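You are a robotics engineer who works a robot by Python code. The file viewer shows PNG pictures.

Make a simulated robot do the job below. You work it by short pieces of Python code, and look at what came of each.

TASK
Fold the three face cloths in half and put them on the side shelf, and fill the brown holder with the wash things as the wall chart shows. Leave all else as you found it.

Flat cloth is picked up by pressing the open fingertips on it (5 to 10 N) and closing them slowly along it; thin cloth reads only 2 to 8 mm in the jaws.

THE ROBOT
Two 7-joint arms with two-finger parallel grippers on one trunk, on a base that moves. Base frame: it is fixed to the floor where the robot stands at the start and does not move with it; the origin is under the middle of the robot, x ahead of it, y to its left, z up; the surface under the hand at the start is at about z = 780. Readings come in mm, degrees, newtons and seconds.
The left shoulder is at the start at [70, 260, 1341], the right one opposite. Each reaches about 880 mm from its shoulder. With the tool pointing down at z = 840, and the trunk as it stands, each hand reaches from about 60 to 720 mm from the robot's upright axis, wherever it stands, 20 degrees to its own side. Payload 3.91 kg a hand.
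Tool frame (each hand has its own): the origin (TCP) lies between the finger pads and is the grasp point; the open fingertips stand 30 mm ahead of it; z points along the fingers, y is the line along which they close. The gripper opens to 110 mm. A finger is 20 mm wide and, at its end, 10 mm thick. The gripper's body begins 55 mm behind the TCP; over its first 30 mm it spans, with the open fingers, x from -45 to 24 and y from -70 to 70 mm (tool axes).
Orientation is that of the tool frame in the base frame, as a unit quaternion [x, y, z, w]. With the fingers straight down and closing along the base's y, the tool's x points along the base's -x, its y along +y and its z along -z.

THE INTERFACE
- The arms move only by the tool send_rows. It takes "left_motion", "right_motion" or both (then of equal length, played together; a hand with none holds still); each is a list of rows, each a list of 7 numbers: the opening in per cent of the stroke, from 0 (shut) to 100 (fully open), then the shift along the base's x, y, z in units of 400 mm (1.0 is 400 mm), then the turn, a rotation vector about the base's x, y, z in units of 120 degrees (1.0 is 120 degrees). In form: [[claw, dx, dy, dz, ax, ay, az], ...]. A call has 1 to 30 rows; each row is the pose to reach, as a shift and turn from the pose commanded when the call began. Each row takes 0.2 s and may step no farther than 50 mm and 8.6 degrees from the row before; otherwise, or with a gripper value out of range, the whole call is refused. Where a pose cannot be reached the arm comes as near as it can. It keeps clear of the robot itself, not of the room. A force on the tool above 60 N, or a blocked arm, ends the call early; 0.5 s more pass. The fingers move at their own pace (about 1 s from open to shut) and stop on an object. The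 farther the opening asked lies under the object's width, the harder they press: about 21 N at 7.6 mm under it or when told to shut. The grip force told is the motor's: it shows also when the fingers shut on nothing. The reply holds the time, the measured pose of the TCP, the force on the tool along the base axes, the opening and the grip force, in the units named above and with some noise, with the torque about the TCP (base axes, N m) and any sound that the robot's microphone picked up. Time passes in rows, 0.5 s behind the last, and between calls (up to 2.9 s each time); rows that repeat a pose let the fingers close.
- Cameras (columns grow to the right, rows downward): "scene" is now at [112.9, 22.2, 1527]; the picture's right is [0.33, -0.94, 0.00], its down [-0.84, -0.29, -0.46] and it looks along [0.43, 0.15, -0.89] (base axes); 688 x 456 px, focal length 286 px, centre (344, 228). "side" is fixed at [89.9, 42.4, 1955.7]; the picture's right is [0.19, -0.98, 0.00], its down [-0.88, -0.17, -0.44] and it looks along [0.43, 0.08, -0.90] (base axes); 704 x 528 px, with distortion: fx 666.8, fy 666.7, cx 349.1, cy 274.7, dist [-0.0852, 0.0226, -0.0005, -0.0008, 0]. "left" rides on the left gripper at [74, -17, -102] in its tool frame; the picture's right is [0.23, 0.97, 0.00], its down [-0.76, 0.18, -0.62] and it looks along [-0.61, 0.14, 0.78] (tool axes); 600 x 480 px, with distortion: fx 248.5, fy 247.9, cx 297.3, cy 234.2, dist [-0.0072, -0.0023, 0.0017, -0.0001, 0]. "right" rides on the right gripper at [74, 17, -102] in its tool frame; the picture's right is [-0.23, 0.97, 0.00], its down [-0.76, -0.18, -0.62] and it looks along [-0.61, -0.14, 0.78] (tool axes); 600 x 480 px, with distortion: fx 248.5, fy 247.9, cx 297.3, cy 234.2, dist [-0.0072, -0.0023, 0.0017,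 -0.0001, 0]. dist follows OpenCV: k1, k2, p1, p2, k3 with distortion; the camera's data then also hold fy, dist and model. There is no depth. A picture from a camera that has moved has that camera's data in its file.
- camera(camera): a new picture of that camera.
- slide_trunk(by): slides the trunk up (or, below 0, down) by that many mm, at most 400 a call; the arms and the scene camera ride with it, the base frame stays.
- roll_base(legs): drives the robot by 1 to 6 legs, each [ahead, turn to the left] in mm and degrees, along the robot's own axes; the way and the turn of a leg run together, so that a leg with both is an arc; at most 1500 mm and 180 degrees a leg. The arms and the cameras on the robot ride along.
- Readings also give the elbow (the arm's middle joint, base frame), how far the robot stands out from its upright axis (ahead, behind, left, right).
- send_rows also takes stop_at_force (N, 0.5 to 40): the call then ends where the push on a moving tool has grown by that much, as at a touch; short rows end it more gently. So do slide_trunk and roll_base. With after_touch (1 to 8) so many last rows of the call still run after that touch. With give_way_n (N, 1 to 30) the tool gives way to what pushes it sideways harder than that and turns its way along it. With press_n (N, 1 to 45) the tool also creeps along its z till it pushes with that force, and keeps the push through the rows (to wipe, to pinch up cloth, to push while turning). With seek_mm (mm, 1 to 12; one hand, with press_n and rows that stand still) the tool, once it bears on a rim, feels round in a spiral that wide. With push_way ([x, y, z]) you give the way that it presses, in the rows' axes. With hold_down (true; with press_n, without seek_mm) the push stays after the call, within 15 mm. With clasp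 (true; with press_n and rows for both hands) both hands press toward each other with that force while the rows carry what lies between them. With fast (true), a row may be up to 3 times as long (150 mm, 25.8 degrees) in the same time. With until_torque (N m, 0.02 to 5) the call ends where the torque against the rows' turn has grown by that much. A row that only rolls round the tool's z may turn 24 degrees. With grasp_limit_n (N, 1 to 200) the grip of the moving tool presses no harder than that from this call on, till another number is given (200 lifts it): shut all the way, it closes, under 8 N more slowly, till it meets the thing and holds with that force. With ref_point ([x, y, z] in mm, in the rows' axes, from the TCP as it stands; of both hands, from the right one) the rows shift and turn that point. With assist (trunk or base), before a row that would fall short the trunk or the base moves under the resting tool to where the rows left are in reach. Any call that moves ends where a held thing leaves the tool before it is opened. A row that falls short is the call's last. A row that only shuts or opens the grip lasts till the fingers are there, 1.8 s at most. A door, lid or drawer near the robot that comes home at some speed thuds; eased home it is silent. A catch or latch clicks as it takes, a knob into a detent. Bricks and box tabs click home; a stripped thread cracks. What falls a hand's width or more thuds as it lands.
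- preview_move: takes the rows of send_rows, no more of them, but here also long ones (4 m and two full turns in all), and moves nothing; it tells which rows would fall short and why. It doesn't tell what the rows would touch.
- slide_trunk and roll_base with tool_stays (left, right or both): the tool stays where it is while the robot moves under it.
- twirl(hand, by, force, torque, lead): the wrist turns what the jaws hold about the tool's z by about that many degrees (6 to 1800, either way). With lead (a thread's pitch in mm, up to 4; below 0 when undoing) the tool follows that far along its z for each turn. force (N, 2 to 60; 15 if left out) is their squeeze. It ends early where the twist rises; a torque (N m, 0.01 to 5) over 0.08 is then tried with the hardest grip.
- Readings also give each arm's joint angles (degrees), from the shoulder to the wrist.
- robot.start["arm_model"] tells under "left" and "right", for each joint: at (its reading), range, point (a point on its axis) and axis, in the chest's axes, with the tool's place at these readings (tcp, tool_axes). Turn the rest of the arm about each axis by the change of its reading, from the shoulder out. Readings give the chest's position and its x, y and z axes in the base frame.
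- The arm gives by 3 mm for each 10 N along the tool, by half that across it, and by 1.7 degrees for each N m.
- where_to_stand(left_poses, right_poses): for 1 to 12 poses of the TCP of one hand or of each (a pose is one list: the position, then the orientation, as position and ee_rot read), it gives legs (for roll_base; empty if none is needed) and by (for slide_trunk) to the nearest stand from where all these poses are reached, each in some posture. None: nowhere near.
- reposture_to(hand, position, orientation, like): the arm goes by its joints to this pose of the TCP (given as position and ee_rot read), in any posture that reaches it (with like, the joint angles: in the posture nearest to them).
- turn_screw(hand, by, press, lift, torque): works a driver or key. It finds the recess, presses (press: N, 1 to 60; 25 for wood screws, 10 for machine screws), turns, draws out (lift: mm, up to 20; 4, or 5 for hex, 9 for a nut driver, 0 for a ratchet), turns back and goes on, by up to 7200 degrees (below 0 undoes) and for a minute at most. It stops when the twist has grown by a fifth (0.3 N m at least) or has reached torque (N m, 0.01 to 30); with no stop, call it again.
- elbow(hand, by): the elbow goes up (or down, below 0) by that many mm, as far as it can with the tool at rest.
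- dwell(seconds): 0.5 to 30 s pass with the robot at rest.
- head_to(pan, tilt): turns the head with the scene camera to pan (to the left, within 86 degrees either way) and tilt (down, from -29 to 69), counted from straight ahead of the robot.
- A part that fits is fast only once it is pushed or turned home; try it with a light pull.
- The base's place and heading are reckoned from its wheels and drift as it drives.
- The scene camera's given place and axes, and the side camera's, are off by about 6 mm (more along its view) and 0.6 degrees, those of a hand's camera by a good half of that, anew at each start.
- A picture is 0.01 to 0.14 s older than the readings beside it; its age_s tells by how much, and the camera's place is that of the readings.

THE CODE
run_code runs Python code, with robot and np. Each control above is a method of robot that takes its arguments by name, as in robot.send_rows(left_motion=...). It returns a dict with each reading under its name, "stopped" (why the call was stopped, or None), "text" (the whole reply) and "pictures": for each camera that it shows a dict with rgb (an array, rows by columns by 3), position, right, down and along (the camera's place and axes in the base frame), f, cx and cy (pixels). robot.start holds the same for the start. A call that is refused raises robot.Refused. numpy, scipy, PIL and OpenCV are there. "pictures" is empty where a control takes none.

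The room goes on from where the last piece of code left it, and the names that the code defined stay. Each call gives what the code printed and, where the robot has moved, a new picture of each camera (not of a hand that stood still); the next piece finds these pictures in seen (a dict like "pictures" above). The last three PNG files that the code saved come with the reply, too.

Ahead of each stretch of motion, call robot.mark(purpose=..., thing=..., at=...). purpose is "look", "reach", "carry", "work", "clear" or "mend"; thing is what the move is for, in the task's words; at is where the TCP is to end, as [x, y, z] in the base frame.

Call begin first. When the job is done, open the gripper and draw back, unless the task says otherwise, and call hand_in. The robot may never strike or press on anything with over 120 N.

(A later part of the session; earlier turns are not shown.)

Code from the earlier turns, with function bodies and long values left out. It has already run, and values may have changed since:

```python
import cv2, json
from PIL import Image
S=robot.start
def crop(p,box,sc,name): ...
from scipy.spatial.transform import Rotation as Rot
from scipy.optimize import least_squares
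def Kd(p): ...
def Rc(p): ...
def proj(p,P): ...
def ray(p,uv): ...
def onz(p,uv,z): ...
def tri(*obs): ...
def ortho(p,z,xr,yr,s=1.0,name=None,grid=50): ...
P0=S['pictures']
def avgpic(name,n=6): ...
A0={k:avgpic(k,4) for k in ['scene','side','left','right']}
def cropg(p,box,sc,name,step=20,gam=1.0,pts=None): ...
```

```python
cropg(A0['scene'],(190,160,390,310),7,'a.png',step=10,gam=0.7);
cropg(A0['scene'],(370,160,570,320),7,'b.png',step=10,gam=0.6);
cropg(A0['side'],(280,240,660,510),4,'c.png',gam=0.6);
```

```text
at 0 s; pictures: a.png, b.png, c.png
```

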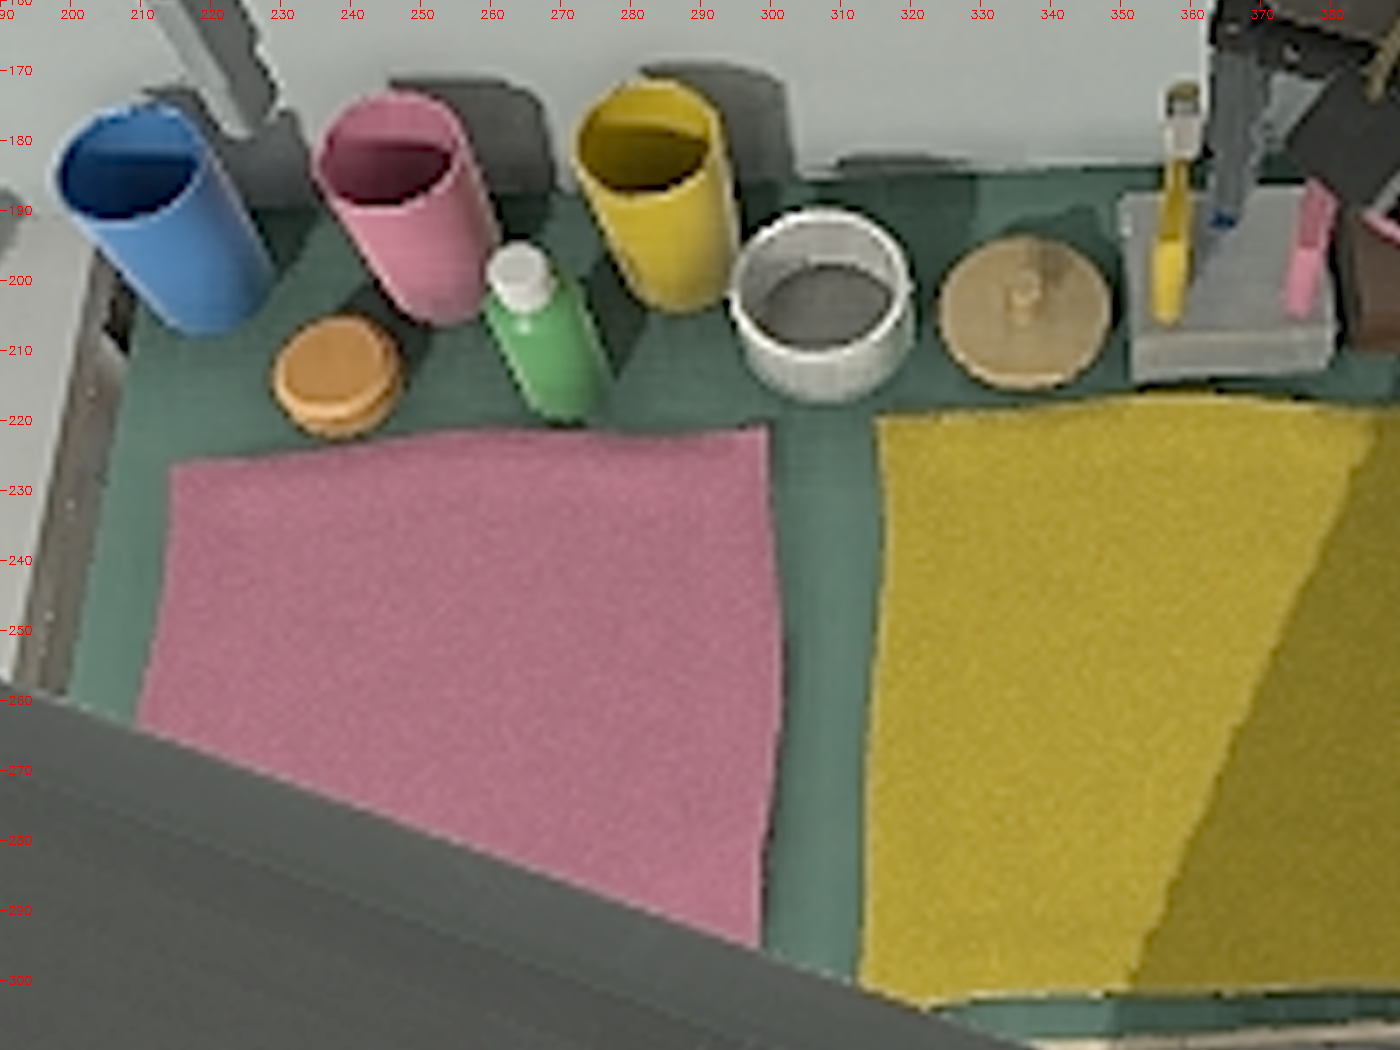

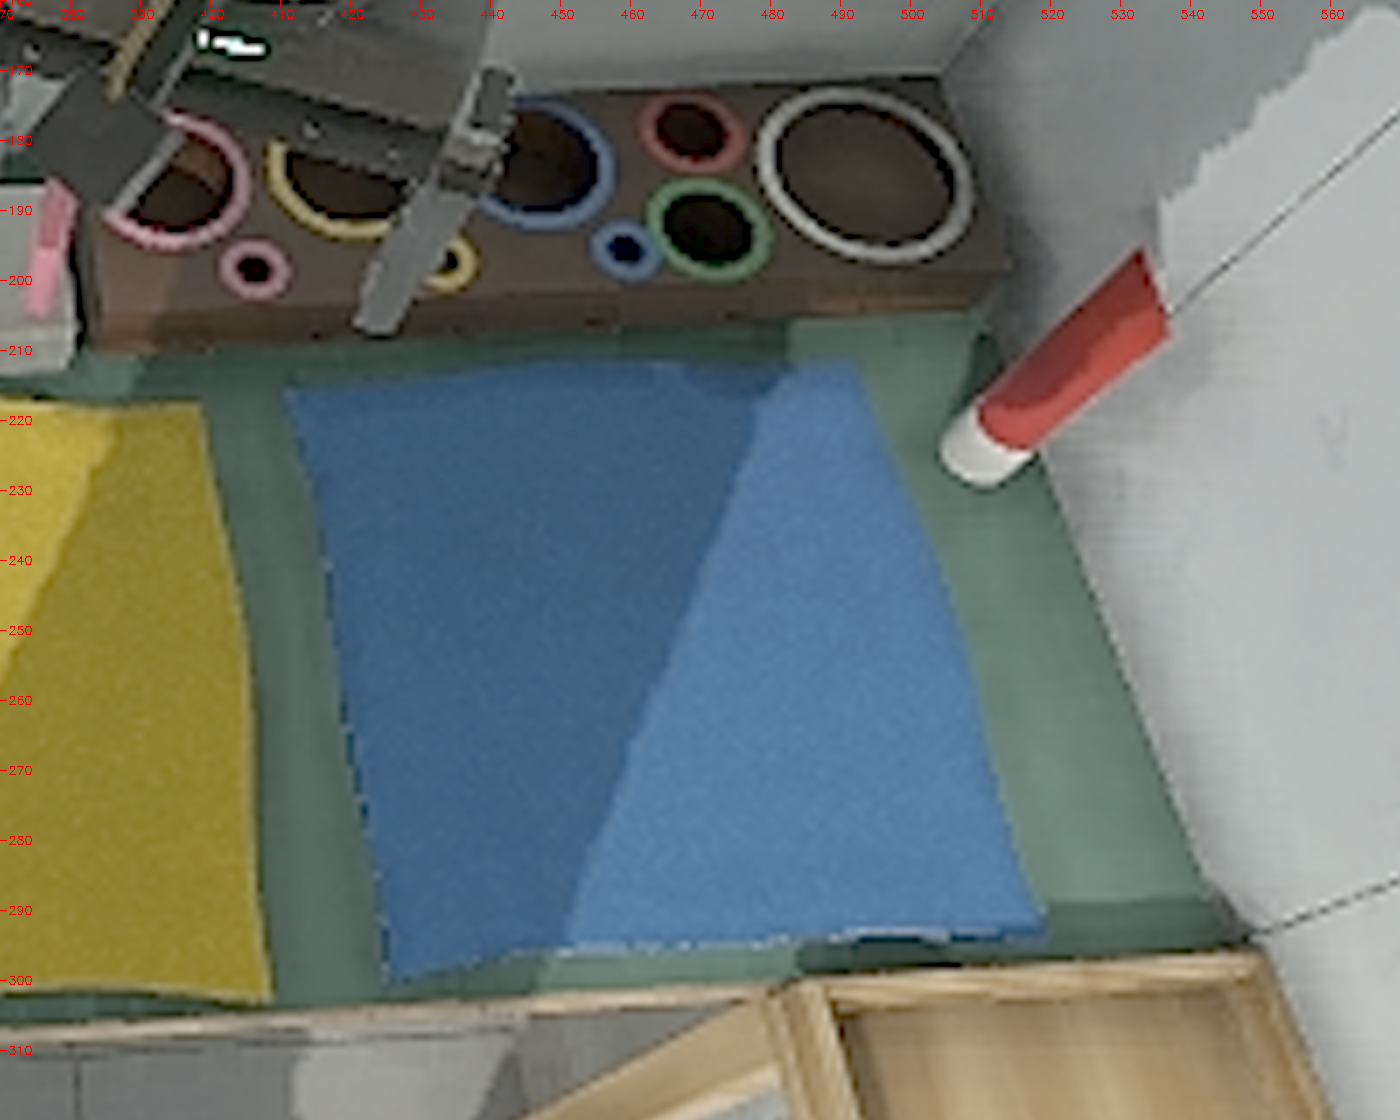

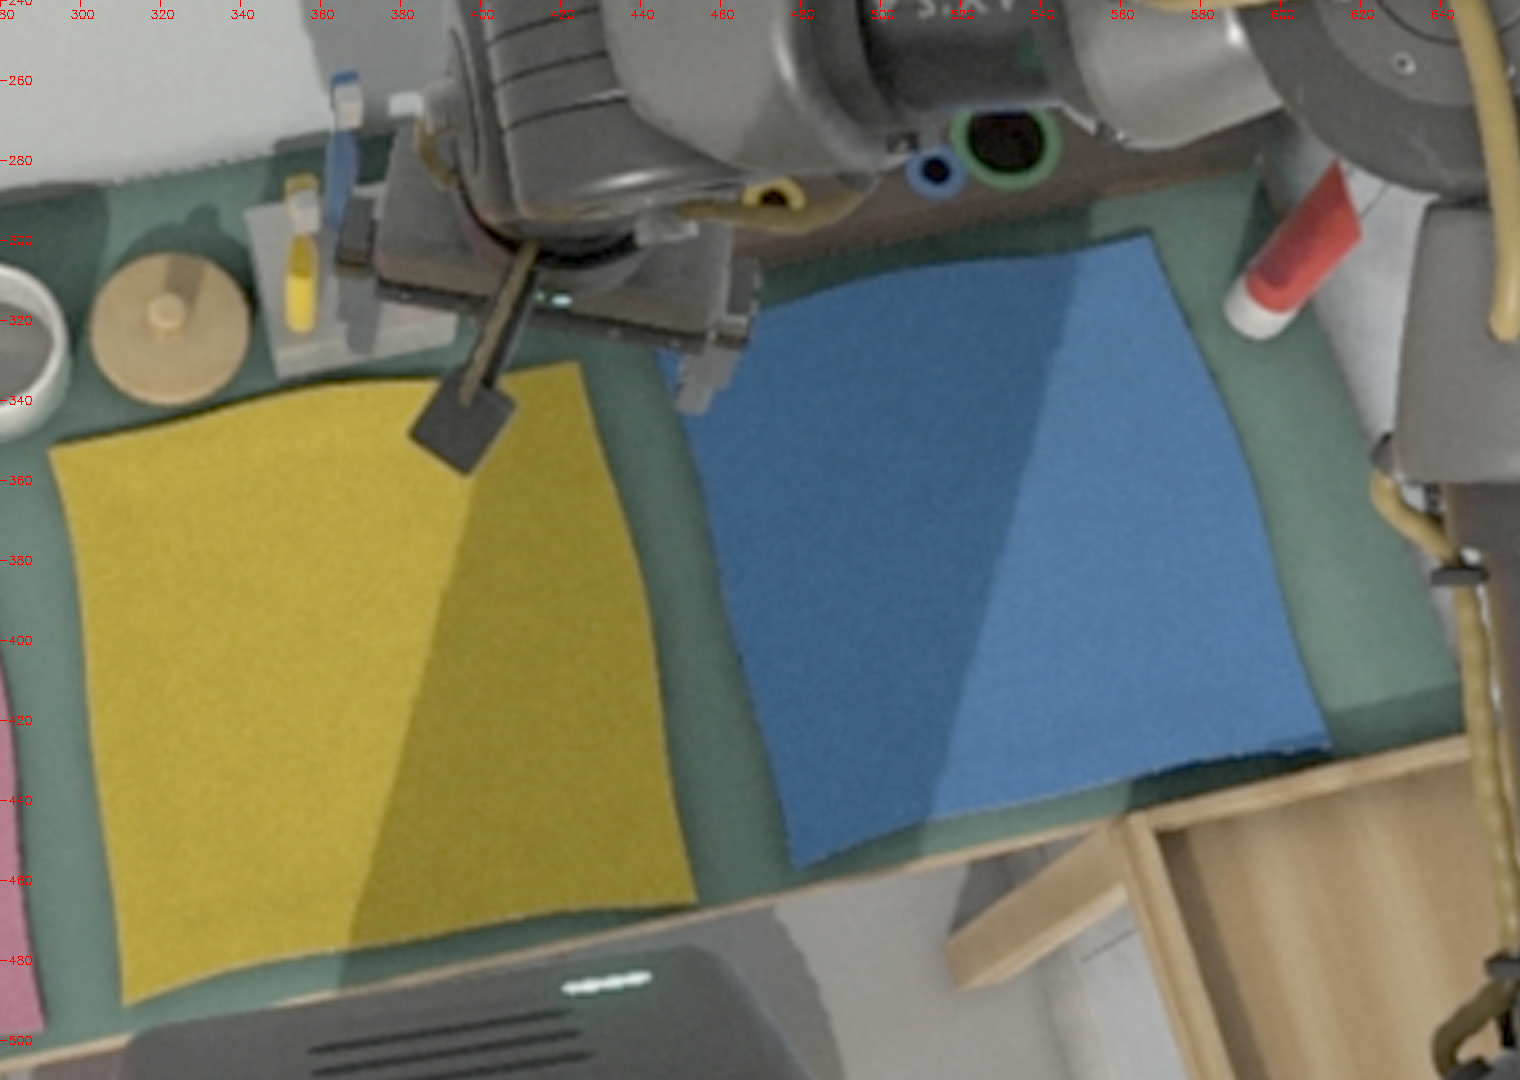

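```python
PIC={k+'0':dict(A0[k],cam=k) for k in A0}
OBS=[]
def add(pid,x0,y0,sc,d):
    for k,(X,Y) in d.items(): OBS.append((pid,k,np.array([x0+X/sc,y0+Y/sc])))
add('right0',0,0,4,dict(yBR=(726,47),bBL=(648,172),bBR=(271,624),bTL=(1128,760),yTR=(1192,708),rps=(1206,851),rys=(1063,934),rbs=(938,1007),rg=(897,1048),rr=(958,1110),rb=(1050,1039),ry=(1179,969),tube2=(471,1146)))
add('right0',270,0,4,dict(yTL=(727,335),pTR=(875,235),rp=(245,889),knob=(607,580),dish=(882,431)))
add('scene0',190,160,7,dict(pTL=(172,465),pTR=(767,427),yTL=(877,418),knob=(1024,287),dish=(821,279),soap=(334,363),lot=(518,266),kb=(127,163),kp=(386,149),ky=(644,138)))
add('scene0',370,160,7,dict(yTR=(201,405),yBR=(272,1002),bTL=(285,390),bTR=(857,364),bBL=(389,983),bBR=(1048,932),rps=(255,269),rbs=(626,249),rg=(709,229),rr=(692,132),rw=(865,175),rb=(541,163),rp=(174,181),tube1=(1143,247),tube2=(1172,330)))
add('left0',0,0,4,dict(pTL=(1361,325),pTR=(627,479),yTL=(516,512),knob=(374,692),soap=(1167,494),lot=(828,606),kb=(1403,707),kp=(1068,761)))
add('side0',280,240,4,dict(yTL=(49,451),yTR=(579,362),yBR=(698,903),yBL=(125,1006),pBR=(45,1030),bTR=(1150,233),bBL=(793,869),bBR=(1333,745),rbs=(936,171),rg=(1005,138),rys=(773,198),knob=(166,311),tube1=(1338,160),tube2=(1363,233)))
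add('side0',89.625,229.625,4,dict(pTL=(178,625),pTR=(716,515),soap=(309,514),lot=(484,427),ky=(577,284),dish=(745,380)))
CAL={k:np.zeros(6) for k in A0}
def corr(p,c=None,cam=None):
    if c is None: c=CAL[cam or p['cam']]
    R=Rc(p); q=dict(p)
    U,_,Vt=np.linalg.svd(R); R=U@Vt
    q['position']=np.array(p['position'])+R.T@c[:3]
    R2=Rot.from_rotvec(np.radians(c[3:])).as_matrix()@R
    q['right'],q['down'],q['along']=R2; return q
GROUP={'cloth':['pTL','pTR','pBR','yTL','yTR','yBR','yBL','bTL','bTR','bBL','bBR'],'ring':['rps','rys','rbs','rg','rr','rb','ry','rp','rw'],'beak':['kb','kp','ky']}
ZPRI={'cloth':(783,4)}
PTS={}
FIX={}
def BA(verbose=True):
    cams=list(CAL); names=sorted({o[1] for o in OBS}); gs=list(GROUP)
    x0=[np.concatenate([CAL[c] for c in cams])]
    for n in names:
        if n in PTS: x0.append(PTS[n]); continue
        ob=[(corr(PIC[o[0]]),o[2]) for o in OBS if o[1]==n]
        x0.append(tri(*ob)[0] if len(ob)>2 else onz(ob[0][0],ob[0][1],820))
    x0.append(np.full(len(gs),800.)); x0=np.concatenate(x0)
    nc=6*len(cams); idx={n:nc+3*i for i,n in enumerate(names)}
    byp={}
    for o in OBS: byp.setdefault(o[0],[]).append(o)
    def res(x,ret=False):
        r=[];out=[]
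        for pid,os in byp.items():
            i=cams.index(PIC[pid]['cam']); q=corr(PIC[pid],x[6*i:6*i+6])
            e=proj(q,[x[idx[o[1]]:idx[o[1]]+3] for o in os])-np.array([o[2] for o in os])
            r.append(e.ravel()/0.5); out+=[(pid,o[1],ee) for o,ee in zip(os,e)]
        if ret: return out
        for i,c in enumerate(cams):
            s=np.array([4,4,6,.4,.4,.4])*(0.6 if c in('left','right') else 1); r.append(x[6*i:6*i+6]/s)
        for j,g in enumerate(gs):
            zg=x[len(x)-len(gs)+j]
            r.append(np.array([(x[idx[n]+2]-zg)/(1.0 if g=='cloth' else 0.3) for n in GROUP[g] if n in idx]))
            if g in ZPRI: r.append(np.array([(zg-ZPRI[g][0])/ZPRI[g][1]]))
        for n,(P,s) in FIX.items():
            if n in idx: r.append((x[idx[n]:idx[n]+3]-P)/s)
        return np.concatenate(r)
    s=least_squares(res,x0,loss='soft_l1',f_scale=2)
    for i,c in enumerate(cams): CAL[c]=s.x[6*i:6*i+6]
    for n in names: PTS[n]=s.x[idx[n]:idx[n]+3]
    if verbose:
        for c in cams: print(c,np.array2string(CAL[c],precision=2))
        out=res(s.x,True); print('rms',np.sqrt(np.mean([o[2]@o[2] for o in out])),[(o[0],o[1],o[2].round(1)) for o in out if np.linalg.norm(o[2])>1.2])
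BA()
a=PTS['rp'][:2]-PTS['rb'][:2]; print(np.degrees(np.arctan2(a[1],a[0]))-90)
a=PTS['rps'][:2]-PTS['rbs'][:2]; print(np.degrees(np.arctan2(a[1],a[0]))-90)
for n in PTS: print(n,PTS[n])
```

```text
scene [ 0.93  1.51 -3.73  0.03 -0.34  0.2 ]
side [-0.14  0.01  4.57 -0.13  0.42 -0.04]
left [ 1.09  1.18  2.35  0.   -0.08 -0.17]
right [-1.14 -0.61 -0.83 -0.02  0.26  0.42]
rms 0.41865676931490237 []
23.026821632373327
22.63762089111357
bBL [ 347.8 -127.4  784.1]
bBR [ 444.9 -358.7  784.7]
bTL [582.7 -33.7 784.4]
bTR [ 679.6 -264.2  784.3]
dish [505.8 266.7 824.9]
kb [437.7 530.1 876.2]
knob [541.  188.8 813. ]
kp [477.8 436.8 876.2]
ky [518.6 341.2 876.2]
lot [447.  364.  872.1]
pBR [221.  175.8 784.4]
pTL [355.8 501.8 784.4]
pTR [454.7 273.7 785.9]
rb [ 709.9 -107.8  817.9]
rbs [ 676.8 -153.   818. ]
rg [ 699.7 -184.4  817.9]
rp [646.9  40.6 817.9]
rps [615.4  -5.8 817.9]
rr [ 749.7 -171.   817.9]
rw [ 751.2 -245.1  817.9]
ry [678.4 -32.6 817.9]
rys [647.2 -79.2 817.9]
soap [414.7 452.8 800.4]
tube1 [ 665.2 -310.   914.5]
tube2 [ 633.2 -323.   910.9]
yBL [237.2 144.7 784.4]
yBR [326.2 -88.5 784. ]
yTL [475.2 233.2 783.9]
yTR [564.   -1.2 784.4]
at 0 s; pictures: none, as the robot has not moved
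```

```python
TH=np.radians(22.8)
RT=Rot.from_euler('z',TH).as_matrix()
def B(u,v,z): return RT@np.array([u,v,z],float)
def T(P): return RT.T@np.array(P,float)
def orthoT(p,z,ur,vr,s=1.0,name=None,grid=50,gam=0.75):
    us=np.arange(ur[1],ur[0],-1/s); vs=np.arange(vr[1],vr[0],-1/s)
    U,V=np.meshgrid(us,vs,indexing='ij')
    uv=proj(p,np.c_[U.ravel(),V.ravel(),np.full(U.size,z)]@RT.T).astype(np.float32).reshape(U.shape+(2,))
    im=cv2.remap(p['rgb'],uv[...,0],uv[...,1],cv2.INTER_CUBIC)
    if gam!=1: im=(255*(im/255.)**gam).astype(np.uint8)
    if grid:
        ov=im.copy()
        for x in range(int(np.ceil(ur[0]/grid))*grid,ur[1],grid):
            r=int((ur[1]-x)*s);cv2.line(ov,(0,r),(im.shape[1],r),(255,255,255),1)
            for i in(im,ov):cv2.putText(i,str(x),(2,r-2),0,0.4,(255,0,0),1)
        for y in range(int(np.ceil(vr[0]/grid))*grid,vr[1],grid):
            c=int((vr[1]-y)*s);cv2.line(ov,(c,0),(c,im.shape[0]),(255,255,255),1)
            for i in(im,ov):cv2.putText(i,str(y),(c+2,12),0,0.4,(255,0,0),1)
        im=cv2.addWeighted(im,0.75,ov,0.25,0)
    if name: Image.fromarray(im).save(name)
    return im
for n in PTS: print(n,T(PTS[n]))
orthoT(corr(PIC['scene0']),780,(-100,750),(-700,500),1.3,'a.png');
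orthoT(corr(PIC['right0']),780,(-100,750),(-700,500),1.3,'b.png');
orthoT(corr(PIC['side0']),780,(100,750),(-700,500),1.3,'c.png');
```

```text
bBL [ 271.3 -252.2  784.1]
bBR [ 271.1 -503.1  784.7]
bTL [ 524.1 -256.9  784.4]
bTR [ 524.1 -506.9  784.3]
dish [569.6  49.8 824.9]
kb [608.9 319.1 876.2]
knob [571.9 -35.6 813. ]
kp [609.7 217.6 876.2]
ky [610.3 113.6 876.2]
lot [553.1 162.4 872.1]
pBR [271.8  76.4 784.4]
pTL [522.4 324.8 784.4]
pTR [525.3  76.1 785.9]
rb [ 612.7 -374.5  817.9]
rbs [ 564.6 -403.3  818. ]
rg [ 573.6 -441.1  817.9]
rp [ 612.1 -213.3  817.9]
rps [ 565.  -243.8  817.9]
rr [ 624.9 -448.1  817.9]
rw [ 597.5 -517.1  817.9]
ry [ 612.7 -293.   817.9]
rys [ 565.9 -323.8  817.9]
soap [557.8 256.7 800.4]
tube1 [ 493.1 -543.5  914.5]
tube2 [ 458.6 -543.1  910.9]
yBL [274.7  41.5 784.4]
yBR [ 266.4 -208.   784. ]
yTL [528.4  30.8 783.9]
yTR [ 519.4 -219.7  784.4]
at 0 s; pictures: a.png, b.png, c.png
```

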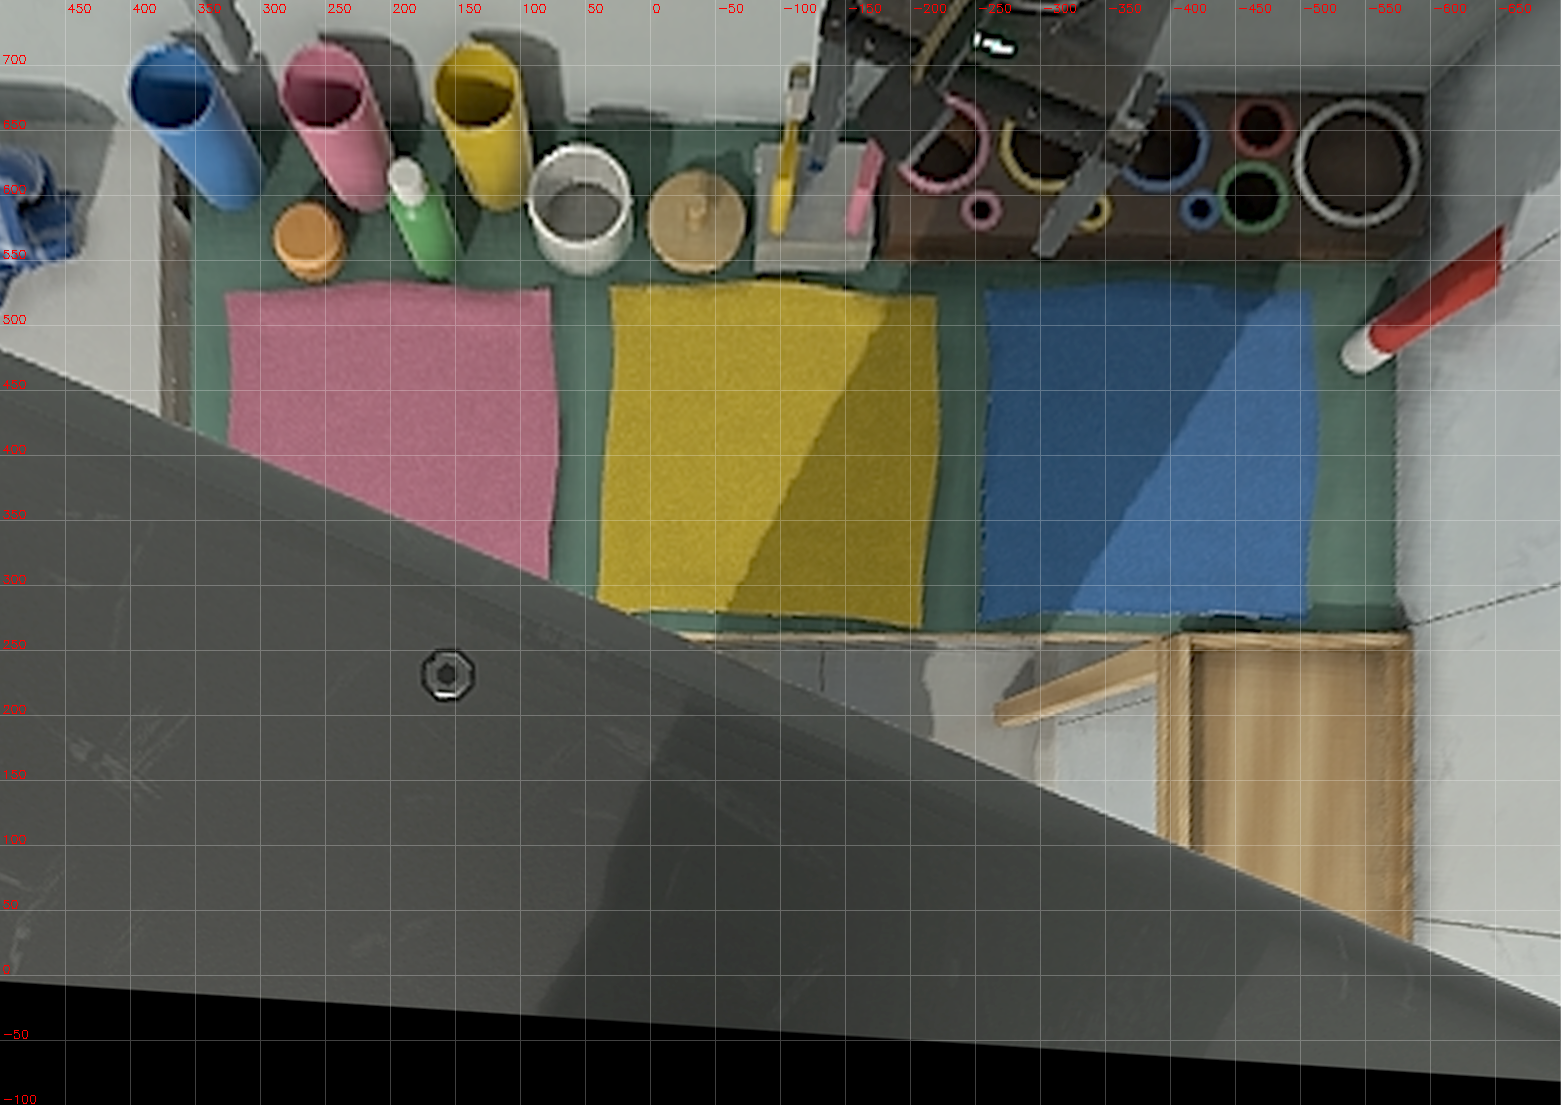

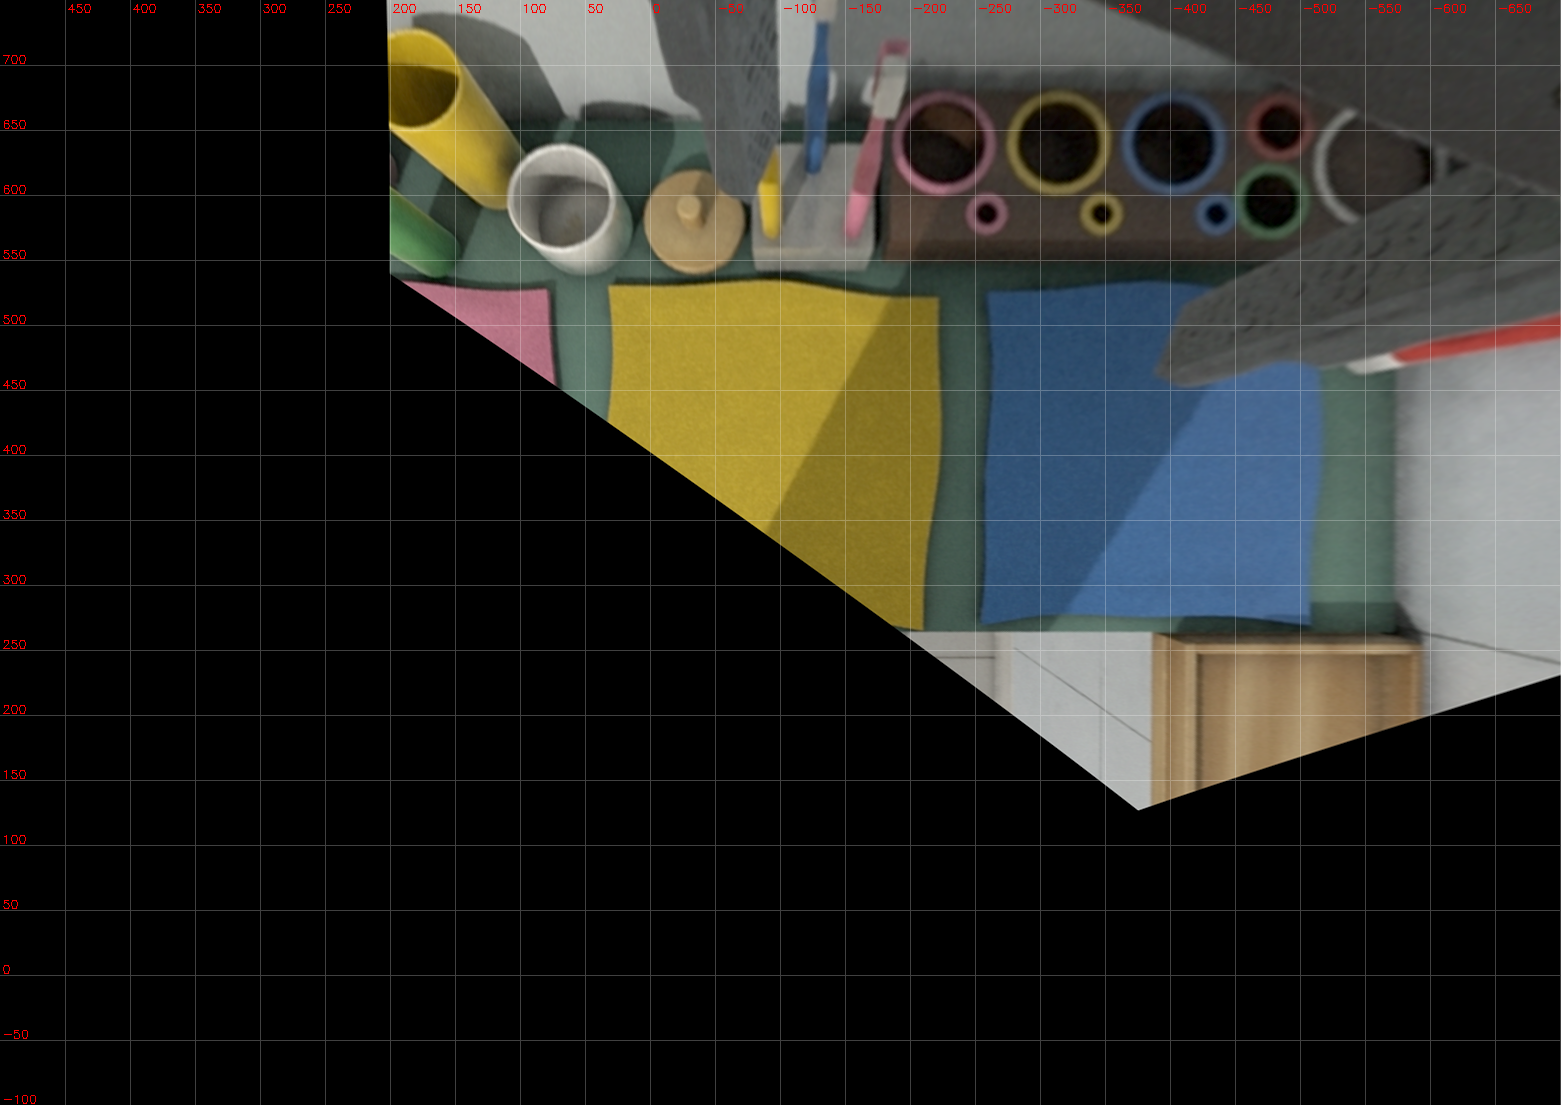

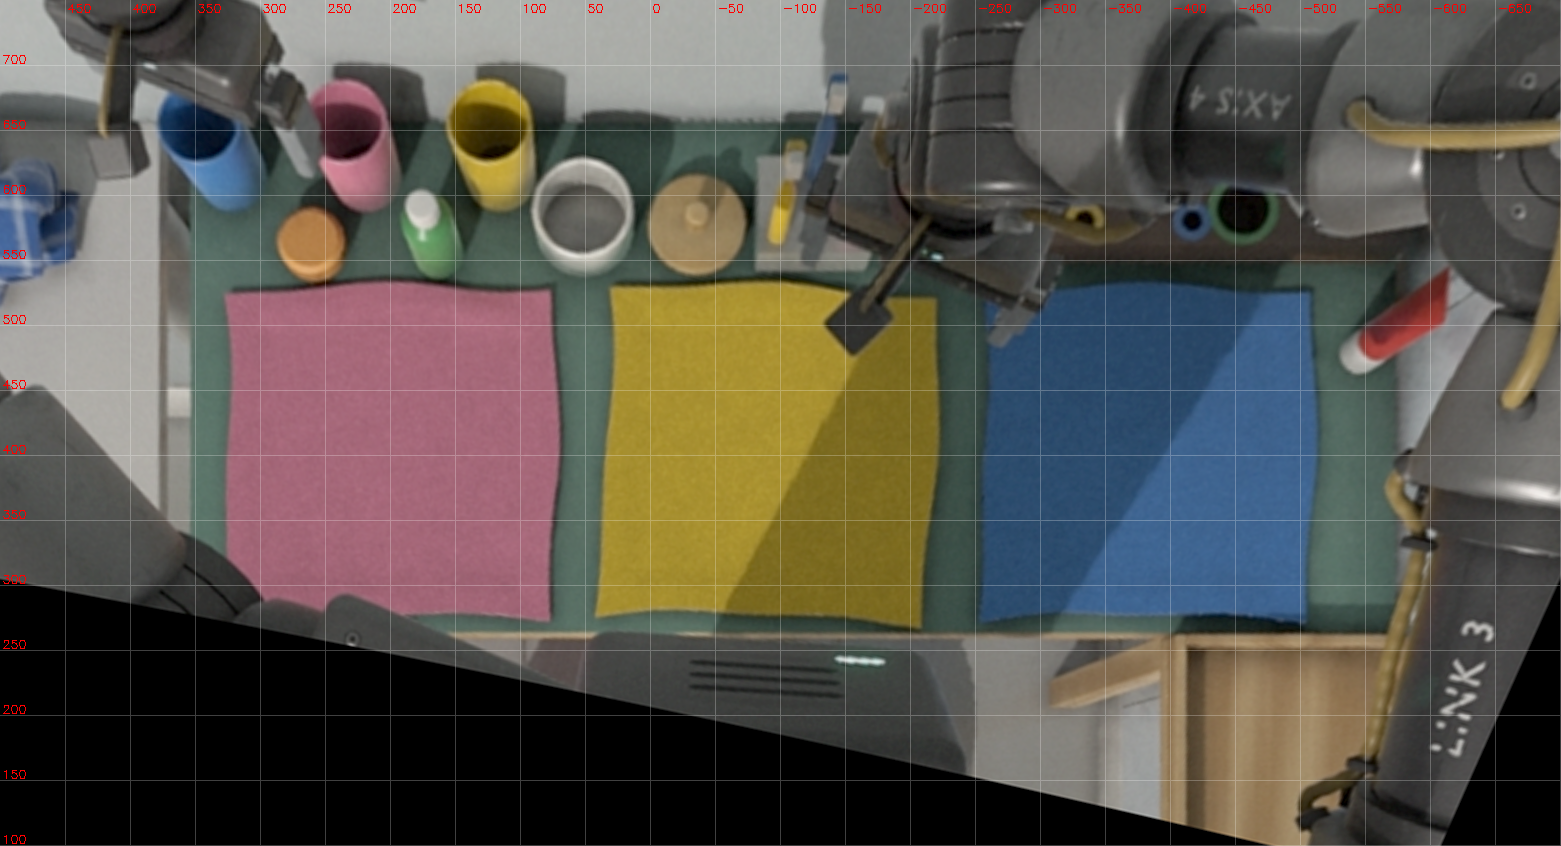

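```python
AM=S['arm_model']
def rodr(a,t):
    K=np.array([[0,-a[2],a[1]],[a[2],0,-a[0]],[-a[1],a[0],0]]);return np.eye(3)+np.sin(t)*K+(1-np.cos(t))*K@K
AMn={h:dict(at=np.array(AM[h]['at']),rg=np.array(AM[h]['range']),pt=np.array(AM[h]['point']),ax=np.array([np.array(a)/np.linalg.norm(a) for a in AM[h]['axis']]),tcp=np.array(AM[h]['tcp']),R=np.array(AM[h]['tool_axes']).T) for h in AM}
def fk(h,q,chest=(0.3,0.3,1341.2)):
    m=AMn[h];R=np.eye(3);t=np.array(chest,float);pts=[];axs=[]
    for i in range(7):
        pts.append(R@m['pt'][i]+t);axs.append(R@m['ax'][i])
        Ri=rodr(m['ax'][i],np.radians(q[i]-m['at'][i]))
        t=t+R@(m['pt'][i]-Ri@m['pt'][i]);R=R@Ri
    return R@m['tcp']+t,R@m['R'],np.array(pts),np.array(axs)
for h in('left','right'):
    p,R,pts,axs=fk(h,np.zeros(7));print(h,p,R,'\n',pts,'\n',axs)
r=robot.preview_move(right_motion=[[50,0,-0.5,-0.3,0,0,0.2]])
print(r)
print(robot.where_to_stand(right_poses=[list(B(597,-517,850))+[0,1,0,0]]))
cropg(A0['side'],(0,160,260,400),5,'a.png',gam=0.6);
cropg(A0['scene'],(0,0,300,220),5,'b.png',gam=0.6);
cropg(A0['scene'],(340,0,688,260),4,'c.png',gam=0.6);
```

```text
left [ 70.1 260.3 463.3] [[-1. -0.  0.]
 [-0.  1.  0.]
 [-0.  0. -1.]] 
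 [[  70.   187.8 1341.3]
 [  70.   260.1 1341.3]
 [  70.   260.2 1227.7]
 [ 101.1  260.2  962.9]
 [  70.1  260.3  730.8]
 [  70.2  260.3  653.3]
 [  70.1  260.3  598.3]] 
 [[ 0. -1. -0.]
 [ 1.  0.  0.]
 [-0. -0.  1.]
 [ 0. -1. -0.]
 [ 1.  0.  0.]
 [ 0. -1. -0.]
 [-0. -0.  1.]]
right [  70.3 -259.8  463.1] [[-1.  0.  0.]
 [ 0.  1.  0.]
 [-0.  0. -1.]] 
 [[  70.  -187.8 1341.2]
 [  70.  -260.2 1341.2]
 [  70.1 -260.1 1227.6]
 [ 101.1 -260.   962.7]
 [  70.2 -260.   730.6]
 [  70.2 -259.9  653.1]
 [  70.2 -259.9  598.1]] 
 [[ 0. -1. -0.]
 [-1.  0. -0.]
 [ 0.  0. -1.]
 [ 0. -1. -0.]
 [-1.  0. -0.]
 [-0. -1. -0.]
 [ 0.  0. -1.]]
{'stopped': None, 'text': 'right hand would fall short: row 1 (row 1: joint 3, 7 at its end (1 is at the shoulder); short by 125.0 mm and 13.0 degrees; another posture of the arm reaches the last pose; with assist the robot looks for a place from which the rows are in reach)', 'right hand would fall short': 'row 1 (row 1: joint 3, 7 at its end (1 is at the shoulder); short by 125.0 mm and 13.0 degrees; another posture of the arm reaches the last pose; with assist the robot looks for a place from which the rows are in reach)', 'pictures': {}}
{'stopped': None, 'text': 'legs: [[225.0, 0.0]]\nby: 0.0', 'legs': [[225.0, 0.0]], 'by': 0.0, 'pictures': {}}
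at 0 s; pictures: scene, side, a.png, b.png, c.png
```

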